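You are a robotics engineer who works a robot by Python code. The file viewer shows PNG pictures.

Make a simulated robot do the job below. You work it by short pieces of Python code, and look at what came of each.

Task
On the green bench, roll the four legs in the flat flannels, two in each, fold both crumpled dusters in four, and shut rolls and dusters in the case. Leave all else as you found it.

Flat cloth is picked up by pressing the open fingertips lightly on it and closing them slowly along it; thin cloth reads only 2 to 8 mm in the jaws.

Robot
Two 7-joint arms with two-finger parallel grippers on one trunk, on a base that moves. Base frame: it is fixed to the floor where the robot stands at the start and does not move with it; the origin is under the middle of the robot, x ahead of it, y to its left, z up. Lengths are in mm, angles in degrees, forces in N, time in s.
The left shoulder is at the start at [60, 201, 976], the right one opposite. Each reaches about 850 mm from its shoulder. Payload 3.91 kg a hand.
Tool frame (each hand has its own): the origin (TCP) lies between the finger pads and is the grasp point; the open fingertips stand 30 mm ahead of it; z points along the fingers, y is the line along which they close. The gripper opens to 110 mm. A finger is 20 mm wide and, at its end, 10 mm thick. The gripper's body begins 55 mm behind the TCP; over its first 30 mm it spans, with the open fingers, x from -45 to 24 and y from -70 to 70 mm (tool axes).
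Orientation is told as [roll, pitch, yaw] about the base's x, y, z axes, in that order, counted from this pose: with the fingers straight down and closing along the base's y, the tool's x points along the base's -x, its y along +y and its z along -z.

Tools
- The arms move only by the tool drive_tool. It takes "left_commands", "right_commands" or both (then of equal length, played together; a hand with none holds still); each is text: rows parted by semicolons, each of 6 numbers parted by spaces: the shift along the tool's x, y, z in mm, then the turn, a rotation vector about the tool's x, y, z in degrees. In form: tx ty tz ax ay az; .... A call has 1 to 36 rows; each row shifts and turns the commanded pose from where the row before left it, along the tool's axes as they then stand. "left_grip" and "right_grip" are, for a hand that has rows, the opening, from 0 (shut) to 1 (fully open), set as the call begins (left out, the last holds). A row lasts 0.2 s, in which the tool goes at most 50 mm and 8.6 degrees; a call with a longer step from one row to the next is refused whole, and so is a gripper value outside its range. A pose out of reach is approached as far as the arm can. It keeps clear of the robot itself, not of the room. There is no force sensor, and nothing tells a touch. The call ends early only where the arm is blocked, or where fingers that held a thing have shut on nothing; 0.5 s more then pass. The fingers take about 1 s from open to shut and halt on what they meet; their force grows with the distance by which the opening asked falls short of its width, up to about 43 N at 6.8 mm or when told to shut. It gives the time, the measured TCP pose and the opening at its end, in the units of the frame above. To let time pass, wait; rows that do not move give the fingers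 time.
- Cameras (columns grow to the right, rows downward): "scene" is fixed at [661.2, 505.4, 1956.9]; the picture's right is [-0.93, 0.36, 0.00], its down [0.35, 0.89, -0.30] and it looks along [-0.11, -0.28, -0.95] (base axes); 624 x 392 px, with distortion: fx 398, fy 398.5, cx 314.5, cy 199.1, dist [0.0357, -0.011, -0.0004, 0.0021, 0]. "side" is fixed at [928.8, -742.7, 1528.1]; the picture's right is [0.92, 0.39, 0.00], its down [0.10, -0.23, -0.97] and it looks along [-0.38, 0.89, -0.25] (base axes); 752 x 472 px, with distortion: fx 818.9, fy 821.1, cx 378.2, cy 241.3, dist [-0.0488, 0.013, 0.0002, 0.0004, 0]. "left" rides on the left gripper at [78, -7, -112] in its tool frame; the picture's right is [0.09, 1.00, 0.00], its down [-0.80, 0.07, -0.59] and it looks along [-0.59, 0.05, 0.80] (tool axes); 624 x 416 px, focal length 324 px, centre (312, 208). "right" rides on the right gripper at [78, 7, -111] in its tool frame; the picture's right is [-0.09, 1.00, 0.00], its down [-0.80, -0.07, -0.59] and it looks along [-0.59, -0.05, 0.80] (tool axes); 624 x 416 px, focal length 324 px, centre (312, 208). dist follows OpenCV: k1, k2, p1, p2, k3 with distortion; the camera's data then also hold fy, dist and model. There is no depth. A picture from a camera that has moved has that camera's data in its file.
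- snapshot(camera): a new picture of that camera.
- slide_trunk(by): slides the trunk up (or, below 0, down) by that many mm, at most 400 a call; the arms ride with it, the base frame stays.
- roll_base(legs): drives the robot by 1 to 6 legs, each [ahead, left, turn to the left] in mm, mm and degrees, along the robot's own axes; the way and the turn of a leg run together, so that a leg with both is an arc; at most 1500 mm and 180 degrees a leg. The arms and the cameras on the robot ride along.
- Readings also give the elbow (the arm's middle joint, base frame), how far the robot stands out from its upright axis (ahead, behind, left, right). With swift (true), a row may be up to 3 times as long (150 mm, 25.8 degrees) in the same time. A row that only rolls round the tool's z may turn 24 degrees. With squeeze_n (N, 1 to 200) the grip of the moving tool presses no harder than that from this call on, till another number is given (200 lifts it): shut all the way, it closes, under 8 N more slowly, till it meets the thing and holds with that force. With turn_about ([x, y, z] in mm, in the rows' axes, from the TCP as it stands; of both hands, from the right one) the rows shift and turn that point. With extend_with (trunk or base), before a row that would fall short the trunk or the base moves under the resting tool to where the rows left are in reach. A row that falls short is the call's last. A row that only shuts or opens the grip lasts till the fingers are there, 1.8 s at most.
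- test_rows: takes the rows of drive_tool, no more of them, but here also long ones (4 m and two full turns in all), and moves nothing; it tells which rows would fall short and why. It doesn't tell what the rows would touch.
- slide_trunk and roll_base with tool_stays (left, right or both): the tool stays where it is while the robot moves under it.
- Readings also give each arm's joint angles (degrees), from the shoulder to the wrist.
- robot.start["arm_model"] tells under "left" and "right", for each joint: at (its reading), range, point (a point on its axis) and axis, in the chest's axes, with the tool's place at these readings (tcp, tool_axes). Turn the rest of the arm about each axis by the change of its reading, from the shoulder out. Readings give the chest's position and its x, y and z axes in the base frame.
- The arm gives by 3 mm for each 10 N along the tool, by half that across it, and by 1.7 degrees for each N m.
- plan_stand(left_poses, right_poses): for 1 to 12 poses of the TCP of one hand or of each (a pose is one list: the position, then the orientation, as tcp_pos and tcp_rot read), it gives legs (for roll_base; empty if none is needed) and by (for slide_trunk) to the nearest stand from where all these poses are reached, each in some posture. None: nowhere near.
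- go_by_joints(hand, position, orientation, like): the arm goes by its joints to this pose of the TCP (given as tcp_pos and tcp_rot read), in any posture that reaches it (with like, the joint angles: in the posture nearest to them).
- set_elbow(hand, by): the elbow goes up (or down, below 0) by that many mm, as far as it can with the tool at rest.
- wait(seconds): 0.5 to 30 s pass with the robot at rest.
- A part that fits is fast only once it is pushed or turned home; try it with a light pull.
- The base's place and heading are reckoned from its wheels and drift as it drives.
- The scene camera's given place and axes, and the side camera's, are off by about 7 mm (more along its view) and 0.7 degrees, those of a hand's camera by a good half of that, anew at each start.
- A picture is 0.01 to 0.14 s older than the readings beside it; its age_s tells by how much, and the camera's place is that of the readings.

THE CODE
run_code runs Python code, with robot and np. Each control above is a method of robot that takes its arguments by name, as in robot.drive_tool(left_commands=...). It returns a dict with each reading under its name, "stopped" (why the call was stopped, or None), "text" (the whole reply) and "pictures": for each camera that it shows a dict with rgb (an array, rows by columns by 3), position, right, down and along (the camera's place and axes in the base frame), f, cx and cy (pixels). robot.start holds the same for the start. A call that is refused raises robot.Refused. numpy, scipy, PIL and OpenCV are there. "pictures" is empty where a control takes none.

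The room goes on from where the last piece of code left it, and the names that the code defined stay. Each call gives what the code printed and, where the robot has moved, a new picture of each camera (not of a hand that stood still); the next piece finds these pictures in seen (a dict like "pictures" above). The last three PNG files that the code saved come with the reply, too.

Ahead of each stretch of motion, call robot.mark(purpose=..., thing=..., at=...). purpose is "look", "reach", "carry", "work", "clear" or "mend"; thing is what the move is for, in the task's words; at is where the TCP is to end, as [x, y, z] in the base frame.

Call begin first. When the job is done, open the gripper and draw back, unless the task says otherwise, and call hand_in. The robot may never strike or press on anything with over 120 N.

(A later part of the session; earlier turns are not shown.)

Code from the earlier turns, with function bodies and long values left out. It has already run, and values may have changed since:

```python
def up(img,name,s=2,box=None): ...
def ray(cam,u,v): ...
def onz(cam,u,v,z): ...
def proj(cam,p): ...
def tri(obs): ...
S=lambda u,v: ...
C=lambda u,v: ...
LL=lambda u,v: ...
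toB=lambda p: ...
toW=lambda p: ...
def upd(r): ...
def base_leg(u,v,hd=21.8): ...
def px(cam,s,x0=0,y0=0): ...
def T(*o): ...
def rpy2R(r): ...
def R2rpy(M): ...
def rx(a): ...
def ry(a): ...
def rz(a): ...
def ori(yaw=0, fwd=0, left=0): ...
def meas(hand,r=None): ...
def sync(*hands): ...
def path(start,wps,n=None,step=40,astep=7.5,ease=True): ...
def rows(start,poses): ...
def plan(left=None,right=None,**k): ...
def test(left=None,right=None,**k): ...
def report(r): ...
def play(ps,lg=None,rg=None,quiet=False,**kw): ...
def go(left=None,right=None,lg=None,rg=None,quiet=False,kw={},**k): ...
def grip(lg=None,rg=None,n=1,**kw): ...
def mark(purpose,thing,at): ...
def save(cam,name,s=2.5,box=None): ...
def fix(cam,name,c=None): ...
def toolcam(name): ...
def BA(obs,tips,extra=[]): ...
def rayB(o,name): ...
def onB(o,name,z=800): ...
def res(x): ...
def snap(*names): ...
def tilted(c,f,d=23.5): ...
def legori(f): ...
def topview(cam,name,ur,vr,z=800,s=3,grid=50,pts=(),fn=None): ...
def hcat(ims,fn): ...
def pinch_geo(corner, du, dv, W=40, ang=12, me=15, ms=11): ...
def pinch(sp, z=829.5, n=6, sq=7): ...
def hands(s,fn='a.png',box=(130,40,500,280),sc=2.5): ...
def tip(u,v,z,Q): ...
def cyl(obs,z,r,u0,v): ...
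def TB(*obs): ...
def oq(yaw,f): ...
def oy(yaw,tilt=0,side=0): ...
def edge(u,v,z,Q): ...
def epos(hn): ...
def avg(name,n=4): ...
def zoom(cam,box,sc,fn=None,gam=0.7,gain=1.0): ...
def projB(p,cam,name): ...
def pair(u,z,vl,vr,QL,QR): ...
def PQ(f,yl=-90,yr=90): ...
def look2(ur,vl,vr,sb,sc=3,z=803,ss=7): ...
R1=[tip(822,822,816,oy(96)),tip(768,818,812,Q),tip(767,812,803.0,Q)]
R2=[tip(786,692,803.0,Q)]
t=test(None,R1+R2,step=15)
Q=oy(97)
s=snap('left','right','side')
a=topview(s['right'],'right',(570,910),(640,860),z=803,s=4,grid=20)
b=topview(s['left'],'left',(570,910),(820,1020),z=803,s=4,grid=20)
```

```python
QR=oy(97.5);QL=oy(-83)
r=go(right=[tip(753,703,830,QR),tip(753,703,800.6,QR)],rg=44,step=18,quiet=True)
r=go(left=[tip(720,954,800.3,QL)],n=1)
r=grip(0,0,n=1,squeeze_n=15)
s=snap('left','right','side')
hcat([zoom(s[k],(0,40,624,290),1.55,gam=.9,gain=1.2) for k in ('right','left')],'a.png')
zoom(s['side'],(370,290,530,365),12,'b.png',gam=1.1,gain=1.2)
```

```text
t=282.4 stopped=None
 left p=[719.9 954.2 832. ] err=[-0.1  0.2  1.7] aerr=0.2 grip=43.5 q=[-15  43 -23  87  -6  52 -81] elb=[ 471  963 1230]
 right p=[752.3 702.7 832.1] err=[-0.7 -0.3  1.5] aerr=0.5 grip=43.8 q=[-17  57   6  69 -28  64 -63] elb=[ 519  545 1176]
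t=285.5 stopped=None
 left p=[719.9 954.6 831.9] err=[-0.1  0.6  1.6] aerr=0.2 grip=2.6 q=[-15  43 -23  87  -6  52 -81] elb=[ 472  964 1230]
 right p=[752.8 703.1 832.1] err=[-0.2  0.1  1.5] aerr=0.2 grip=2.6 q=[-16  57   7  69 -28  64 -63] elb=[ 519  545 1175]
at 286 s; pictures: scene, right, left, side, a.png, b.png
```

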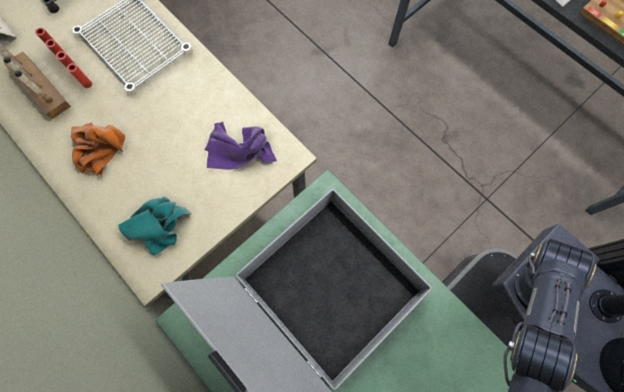

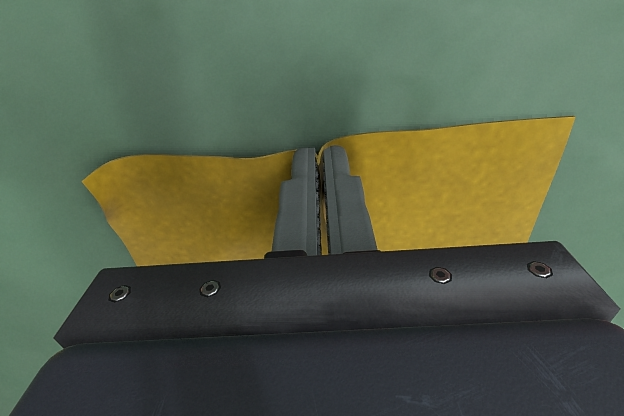

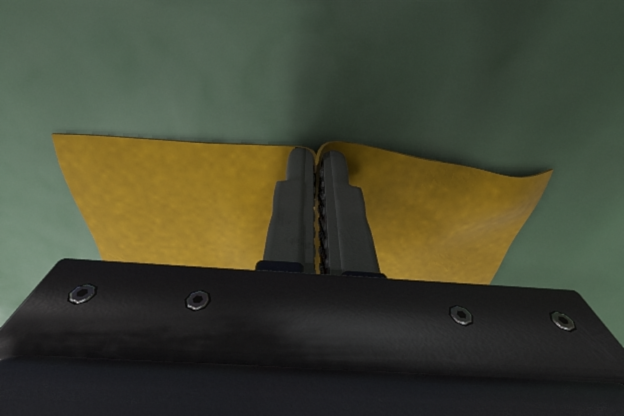

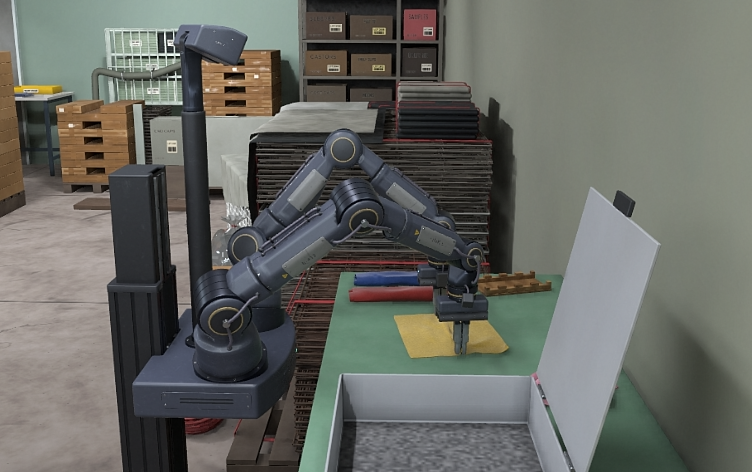

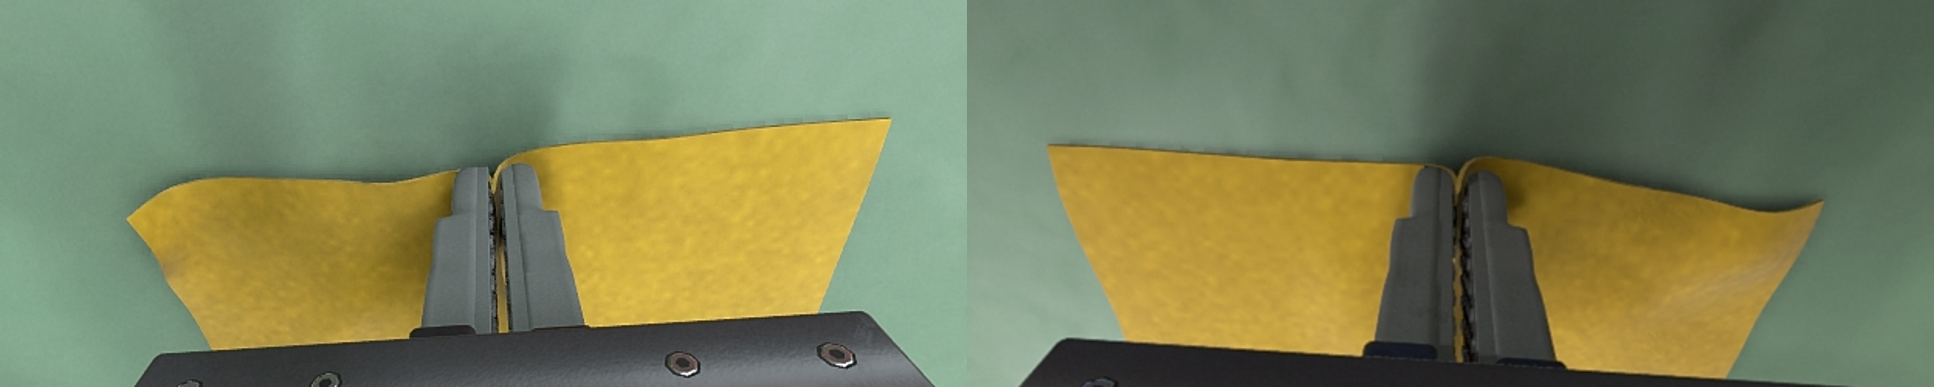

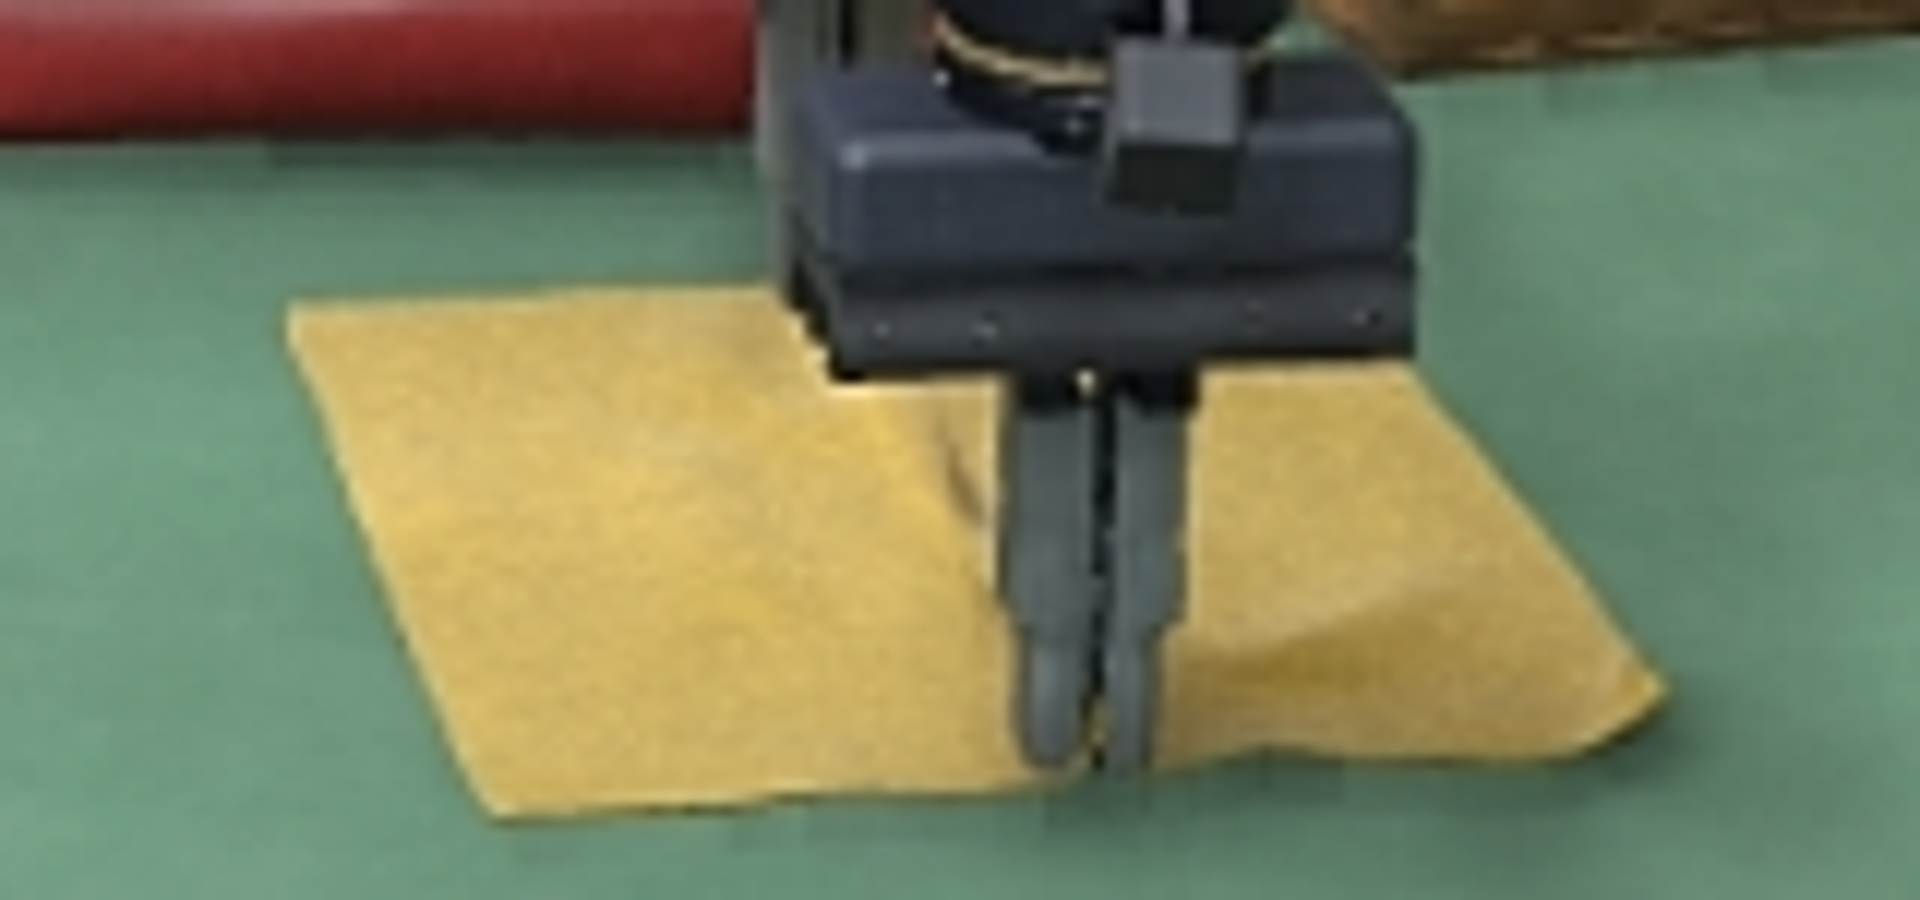

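```python
mark('work','yellow duster, first fold',[760,829,970])
L=[tip(726,955,860,oy(-85)),tip(760,957,940,ori(-90,8))]
R=[tip(753,702,860,oy(95)),tip(760,701,940,ori(90,8))]
t=test(L,R,step=25);print(t)
if 'every row' in t:
    r=go(left=L,right=R,step=25)
    s=snap('left','right','side')
    hcat([zoom(s[k],(150,0,500,280),2.7,gam=.9,gain=1.2) for k in ('right','left')],'a.png')
    zoom(s['side'],(410,250,530,370),8,'b.png',gam=1.1,gain=1.2)
```

```text
every row is in reach
t=287.3 stopped=None
 left p=[755.9 957.1 970.6] err=[0.1 0.1 0.9] aerr=0.2 grip=2.6 q=[-20  34 -23  75  -9  66 -86] elb=[ 426  972 1262]
 right p=[755.2 701.  969.2] err=[-0.6 -0.  -0.5] aerr=0.4 grip=2.6 q=[-22  45   6  66 -27  73 -56] elb=[ 467  535 1232]
at 288 s; pictures: scene, right, left, side, a.png, b.png
```

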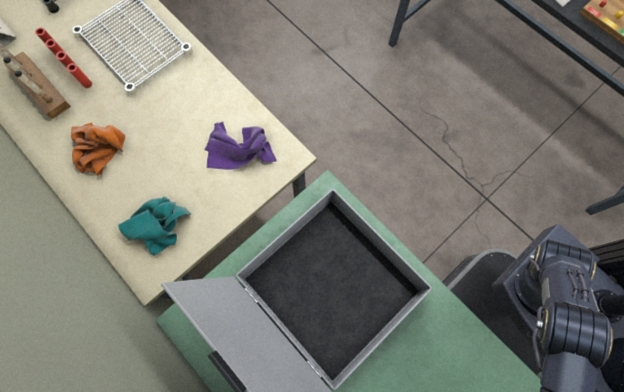

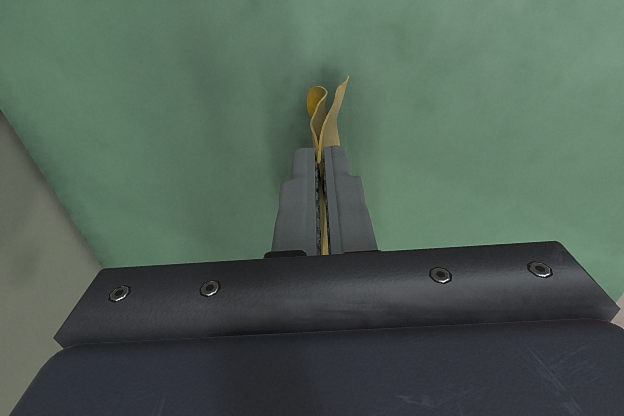

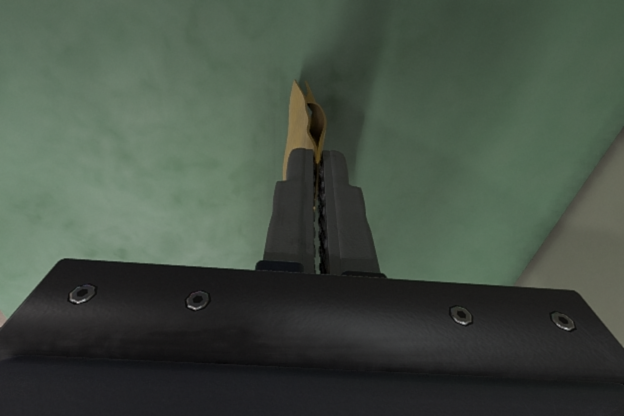

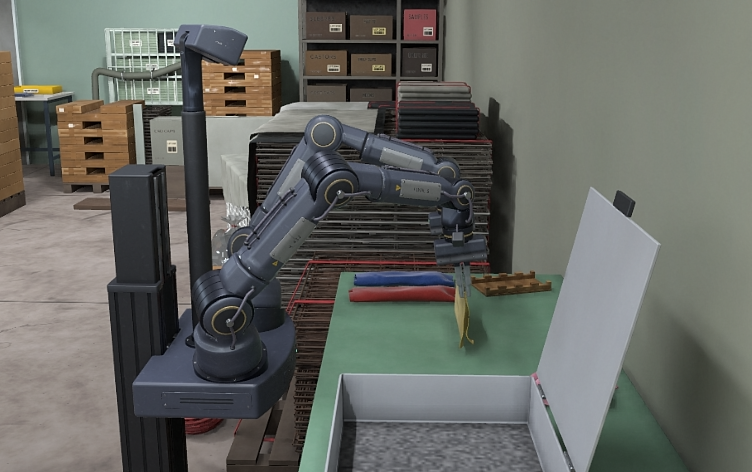

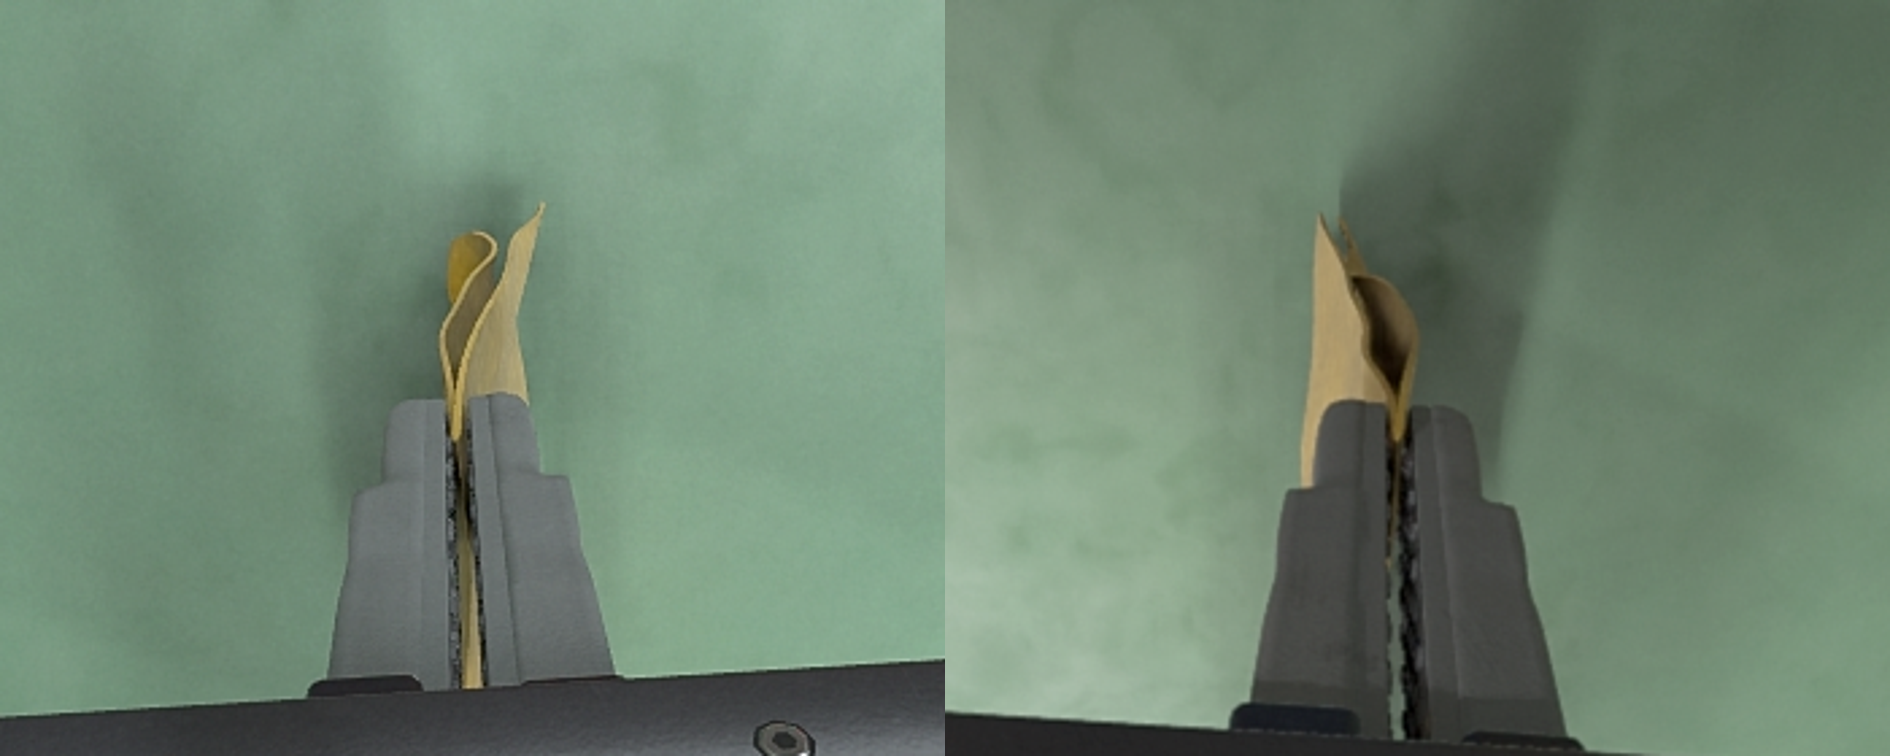

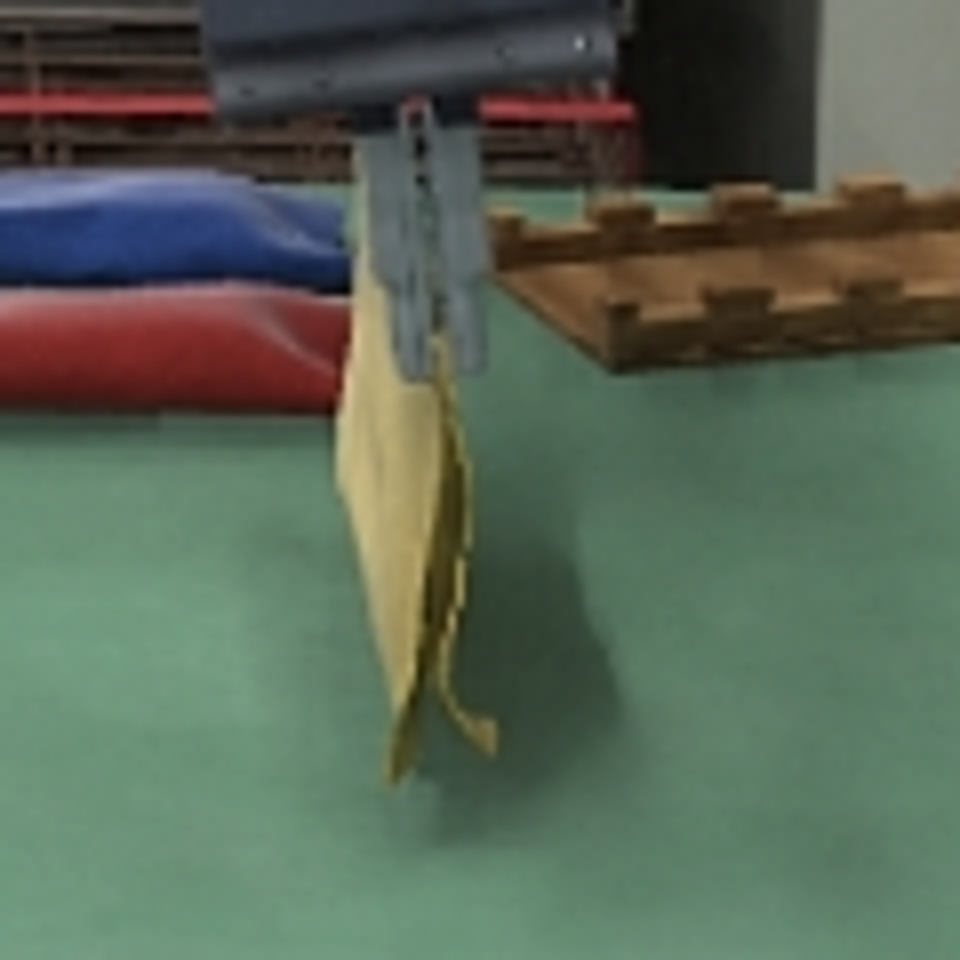

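```python
mark('work','yellow duster, first fold',[585,829,838])
P=[(735,921,12),(692,901,18),(648,862,25),(615,826,31),(600,813,35)]
L=[tip(u,957,z,ori(-90,f)) for u,z,f in P];R=[tip(u,701,z,ori(90,f)) for u,z,f in P]
t=test(L,R,step=20);print(t)
if 'every row' in t:
    r=go(left=L,right=R,step=20)
    s=look2((550,790),(820,1040),(640,860),(340,270,500,370),sc=4,ss=10)
```

```text
every row is in reach
t=290.9 stopped=None
 left p=[582.7 957.3 837.7] err=[-0.1  0.3  0.1] aerr=0.1 grip=2.6 q=[-52  31 -64 141 -35 -18 -57] elb=[ 357  906 1295]
 right p=[582.4 701.3 836.9] err=[-0.4  0.3 -0.7] aerr=0.3 grip=2.6 q=[-62  40 -28 130 -98  19  40] elb=[ 349  623 1285]
at 291 s; pictures: scene, right, left, side, a.png, b.png
```

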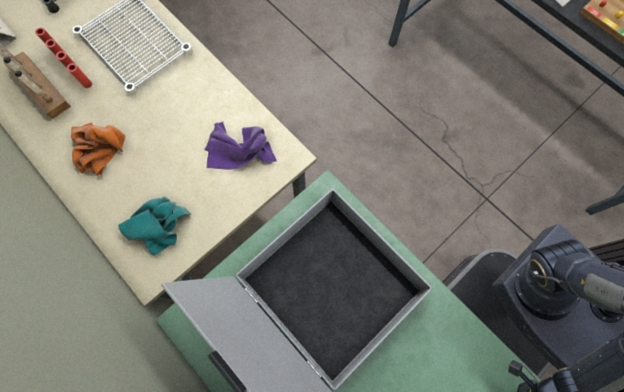

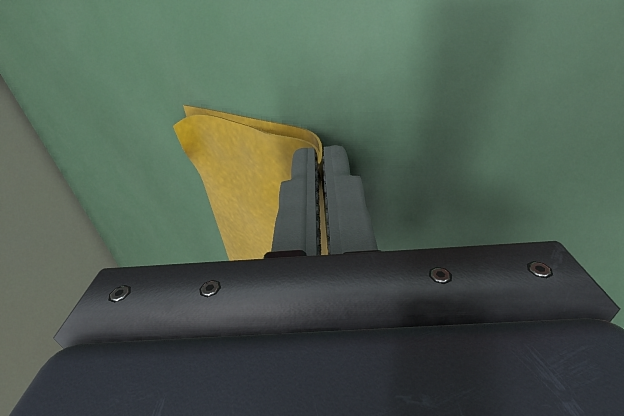

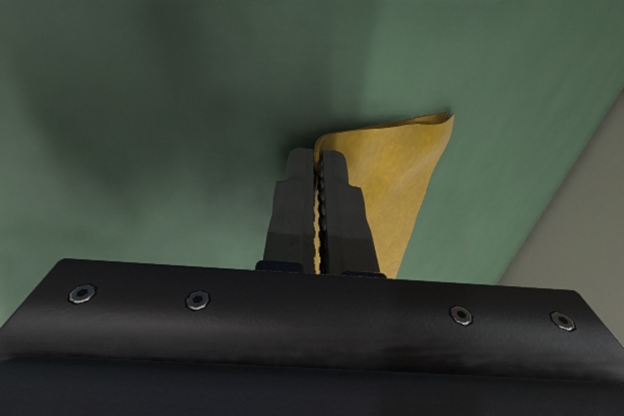

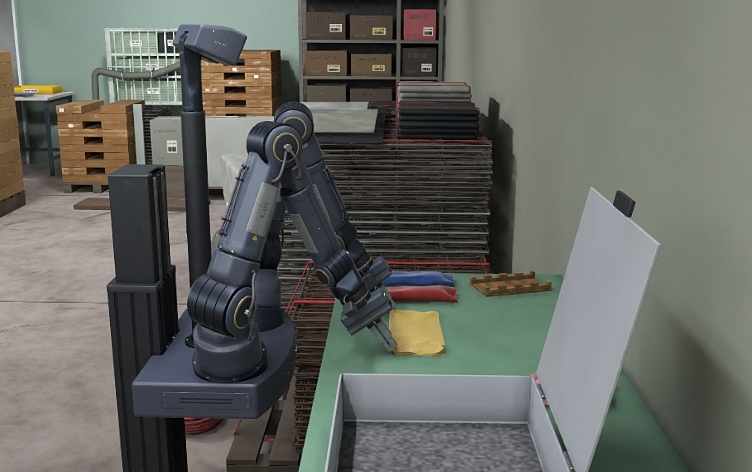

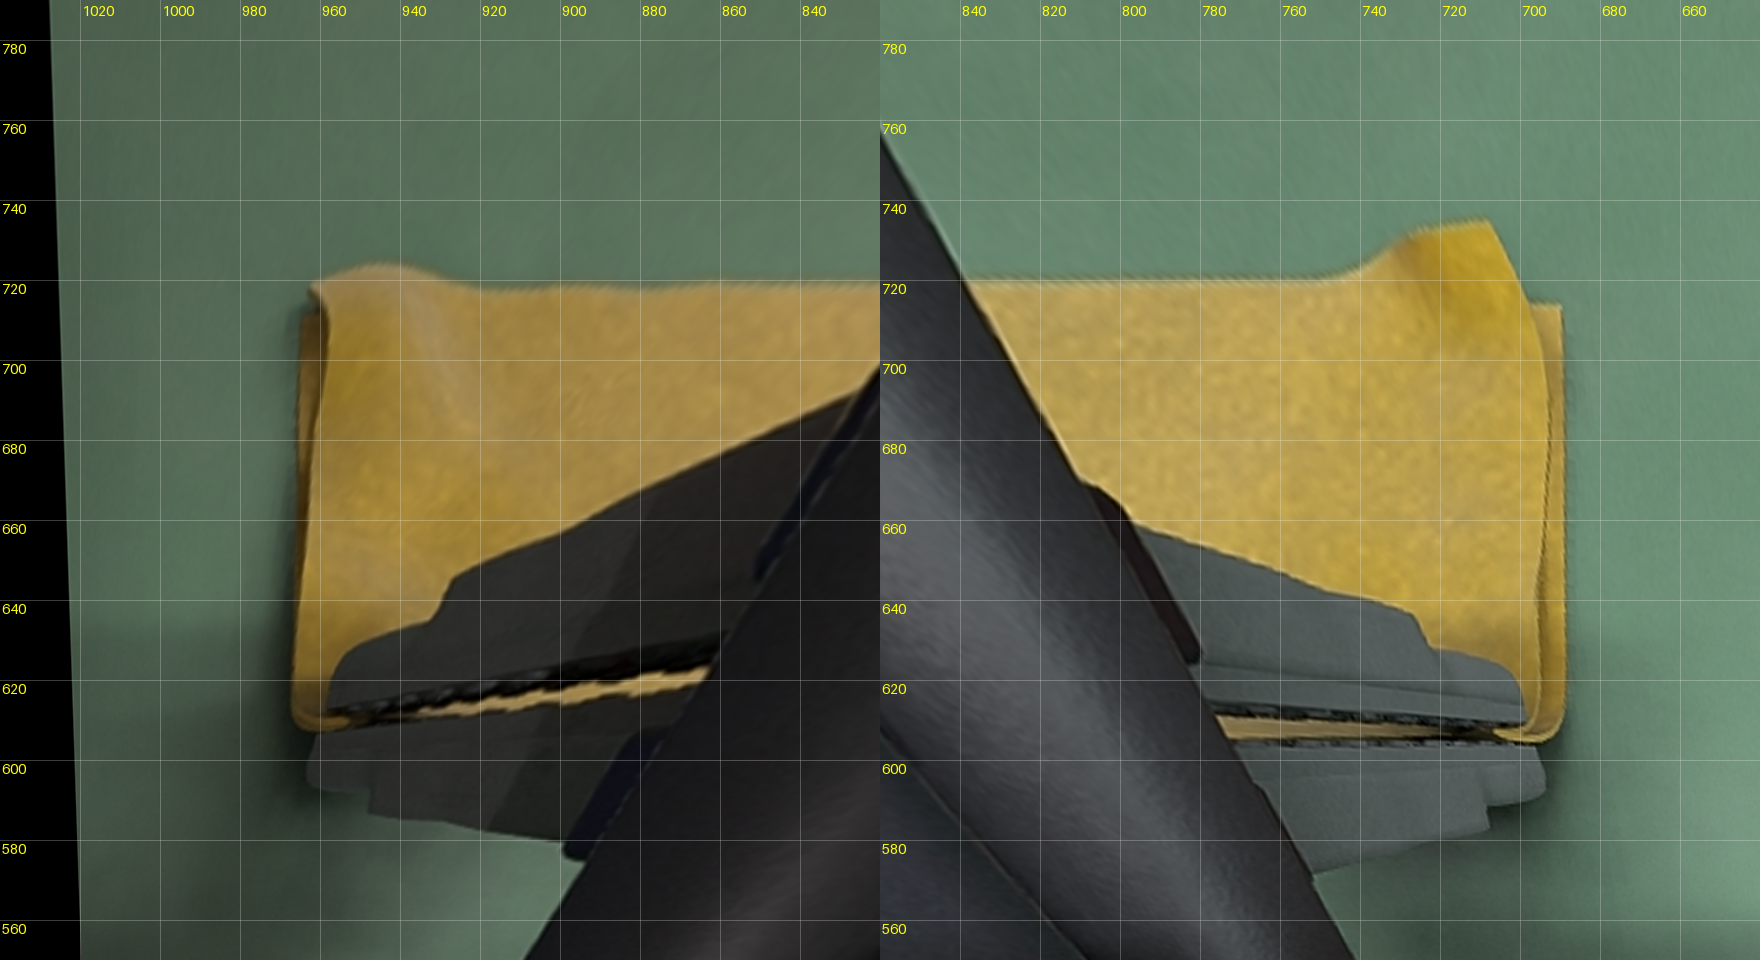

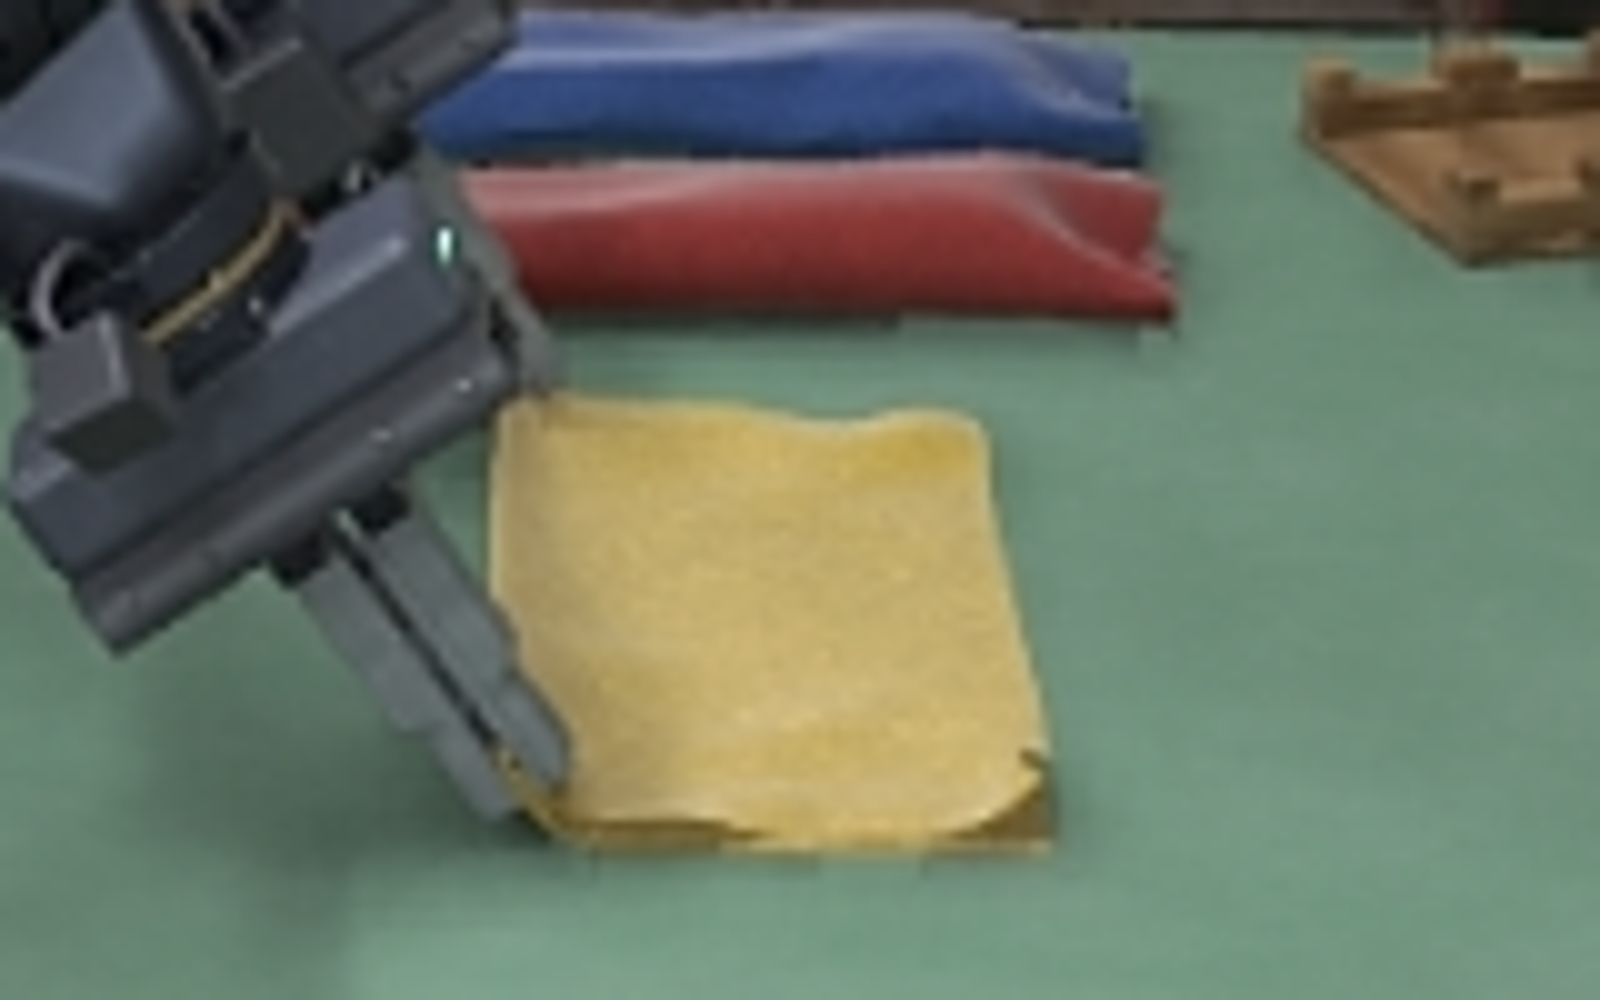

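```python
mark('clear','yellow duster',[596,829,865])
L=[tip(594,962,838,ori(-90,31))];R=[tip(594,696,838,ori(90,31))]
L2=[tip(612,945,885,ori(-72,18)),tip(640,870,900,ori(-28,5)),tip(650,829,875,oy(0))]
R2=[tip(612,680,885,ori(80,20)),tip(680,610,935,ori(50,8)),tip(760,560,940,oy(25))]
t=test(L+L2,R+R2,step=35);print(t)
if 'every row' in t:
    r=grip(16,16,n=1,squeeze_n=200,quiet=True)
    r=go(left=L,right=R,step=14,quiet=True)
    mark('reach','yellow duster, middle of the strip',[650,829,835])
    r=go(left=L2,right=R2,step=35,lg=70,rg=44)
    s=snap('left','right','side')
    topview(s['left'],'left',(560,760),(660,1000),z=805,s=4.5,grid=20,fn='a.png')
    zoom(s['side'],(360,290,500,370),12,'b.png',gam=1.1,gain=1.2)
```

```text
every row is in reach
t=296.8 stopped=None
 left p=[650.3 829.2 904.5] err=[ 0.3  0.2 -0.5] aerr=0.2 grip=70.1 q=[-54  42 -50  96  13  58   4] elb=[ 383  849 1274]
 right p=[759.  559.9 969.2] err=[-1.  -0.1 -0.8] aerr=0.3 grip=43.8 q=[-19  41 -15  65 -10  78 -16] elb=[ 455  512 1241]
at 297 s; pictures: scene, right, left, side, a.png, b.png
```

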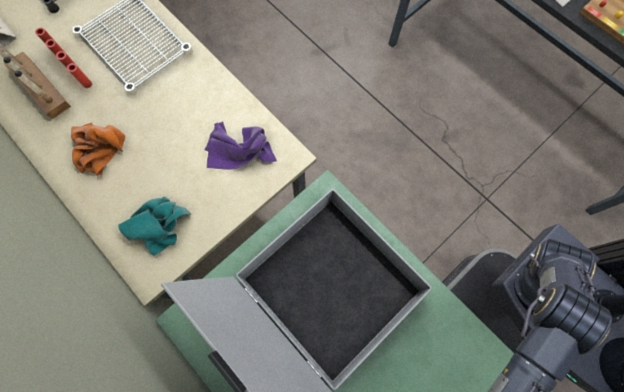

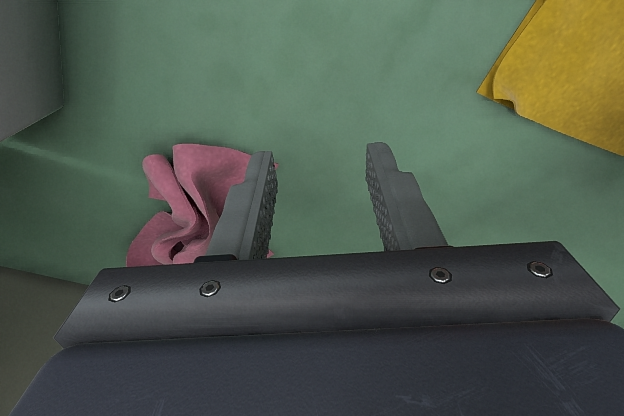

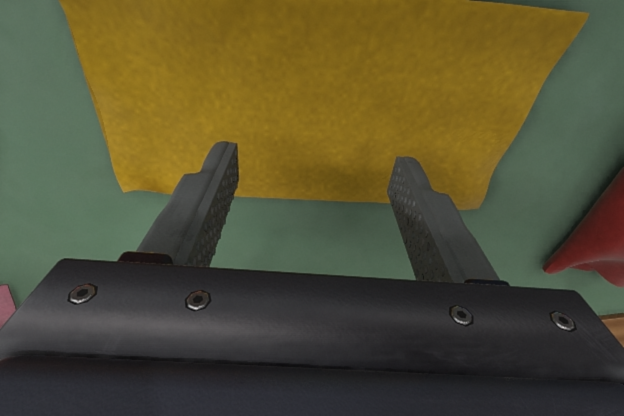

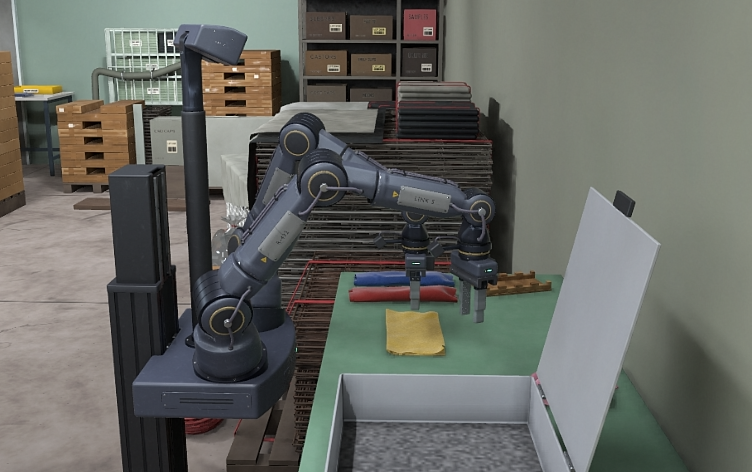

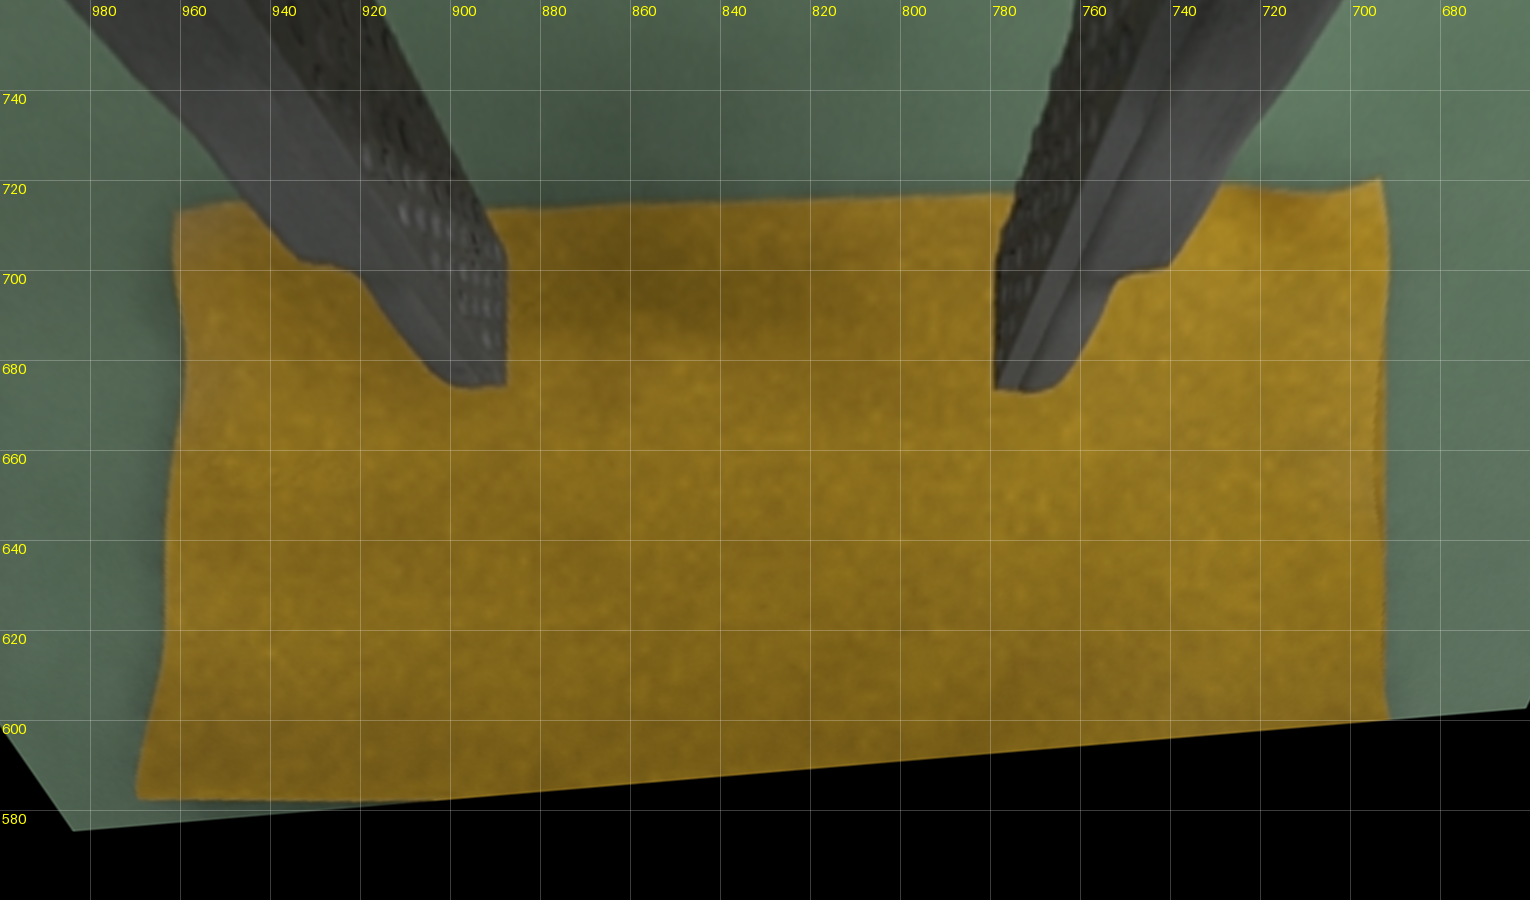

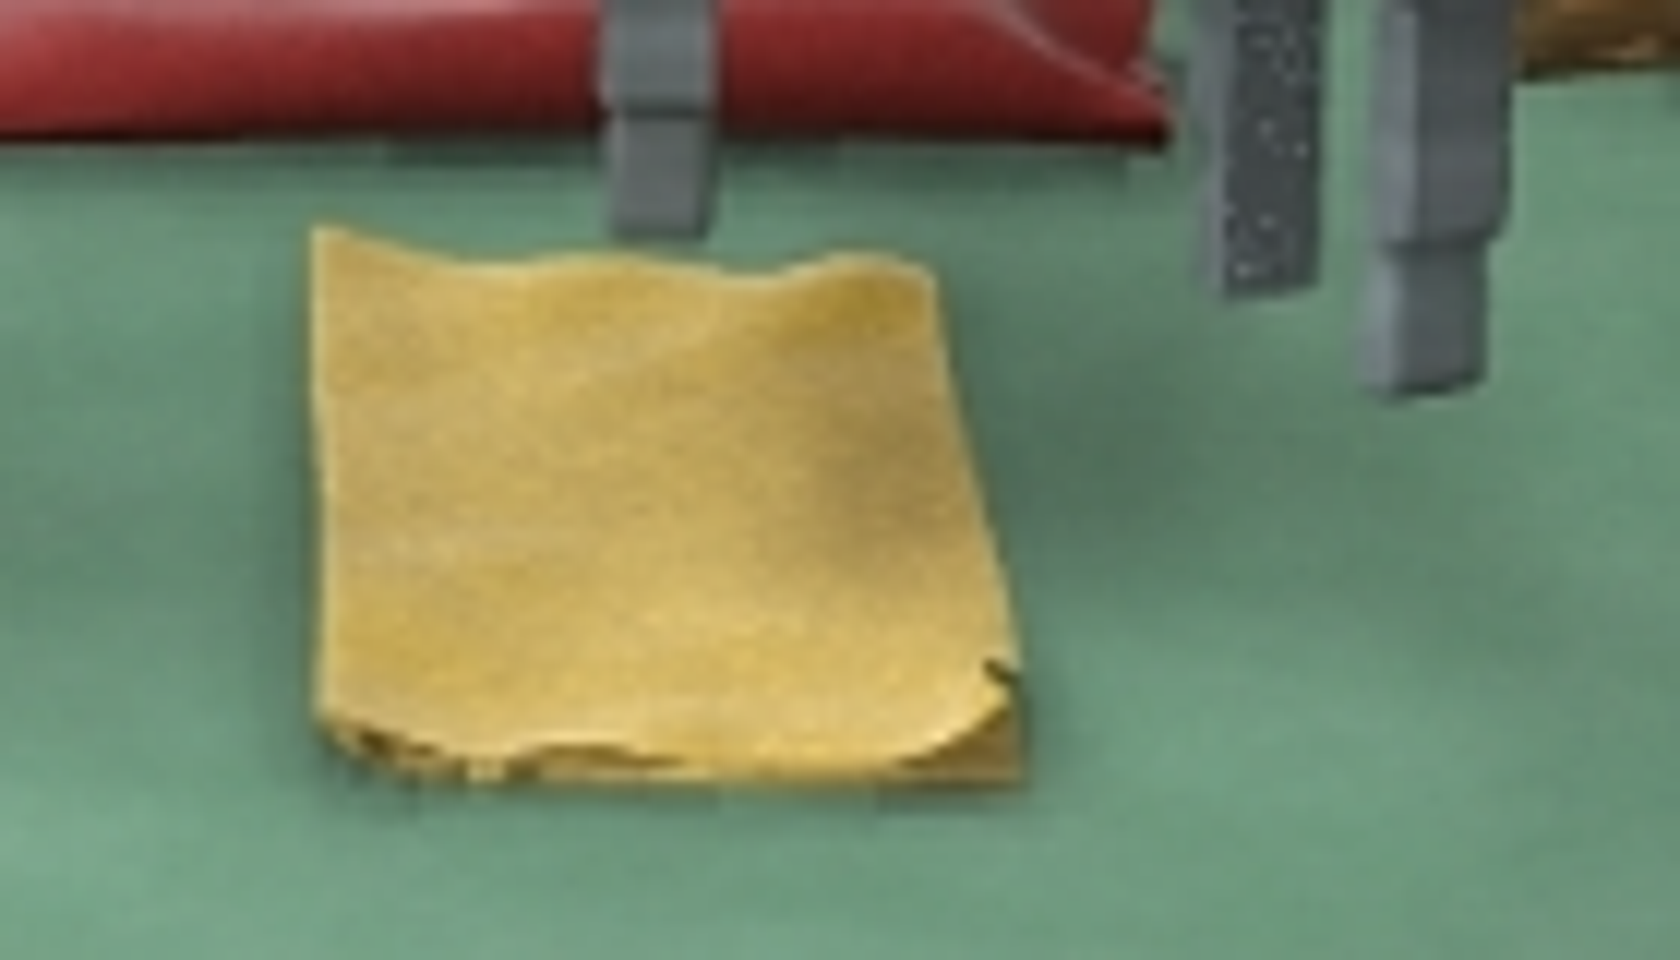

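```python
Q=oy(0)
r=go(left=[tip(648,827.5,825,Q),tip(648,827.5,802.3,Q)],step=20)
r=grip(0,None,n=1,squeeze_n=18)
s=snap('left','side')
zoom(s['left'],(0,0,624,290),3,'a.png',gam=.9,gain=1.3)
zoom(s['side'],(360,290,500,370),12,'b.png',gam=1.1,gain=1.2)
```

```text
t=298.2 stopped=None
 left p=[647.6 828.3 832.5] err=[-0.4  0.8  0.2] aerr=0.3 grip=70.1 q=[-48  48 -45 101  17  47   2] elb=[ 417  835 1251]
 right p=[759.  559.8 969.3] err=[-1.  -0.2 -0.7] aerr=0.3 grip=43.8 q=[-19  41 -15  65 -10  78 -16] elb=[ 455  512 1241]
t=302.7 stopped=None
 left p=[648.2 828.5 832.8] err=[0.2 1.  0.5] aerr=0.1 grip=2.9 q=[-48  48 -45 101  17  47   2] elb=[ 418  835 1251]
 right p=[758.9 559.7 969.3] err=[-1.1 -0.3 -0.7] aerr=0.3 grip=43.8 q=[-19  41 -15  65 -10  78 -16] elb=[ 455  512 1241]
at 303 s; pictures: scene, left, side, a.png, b.png
```

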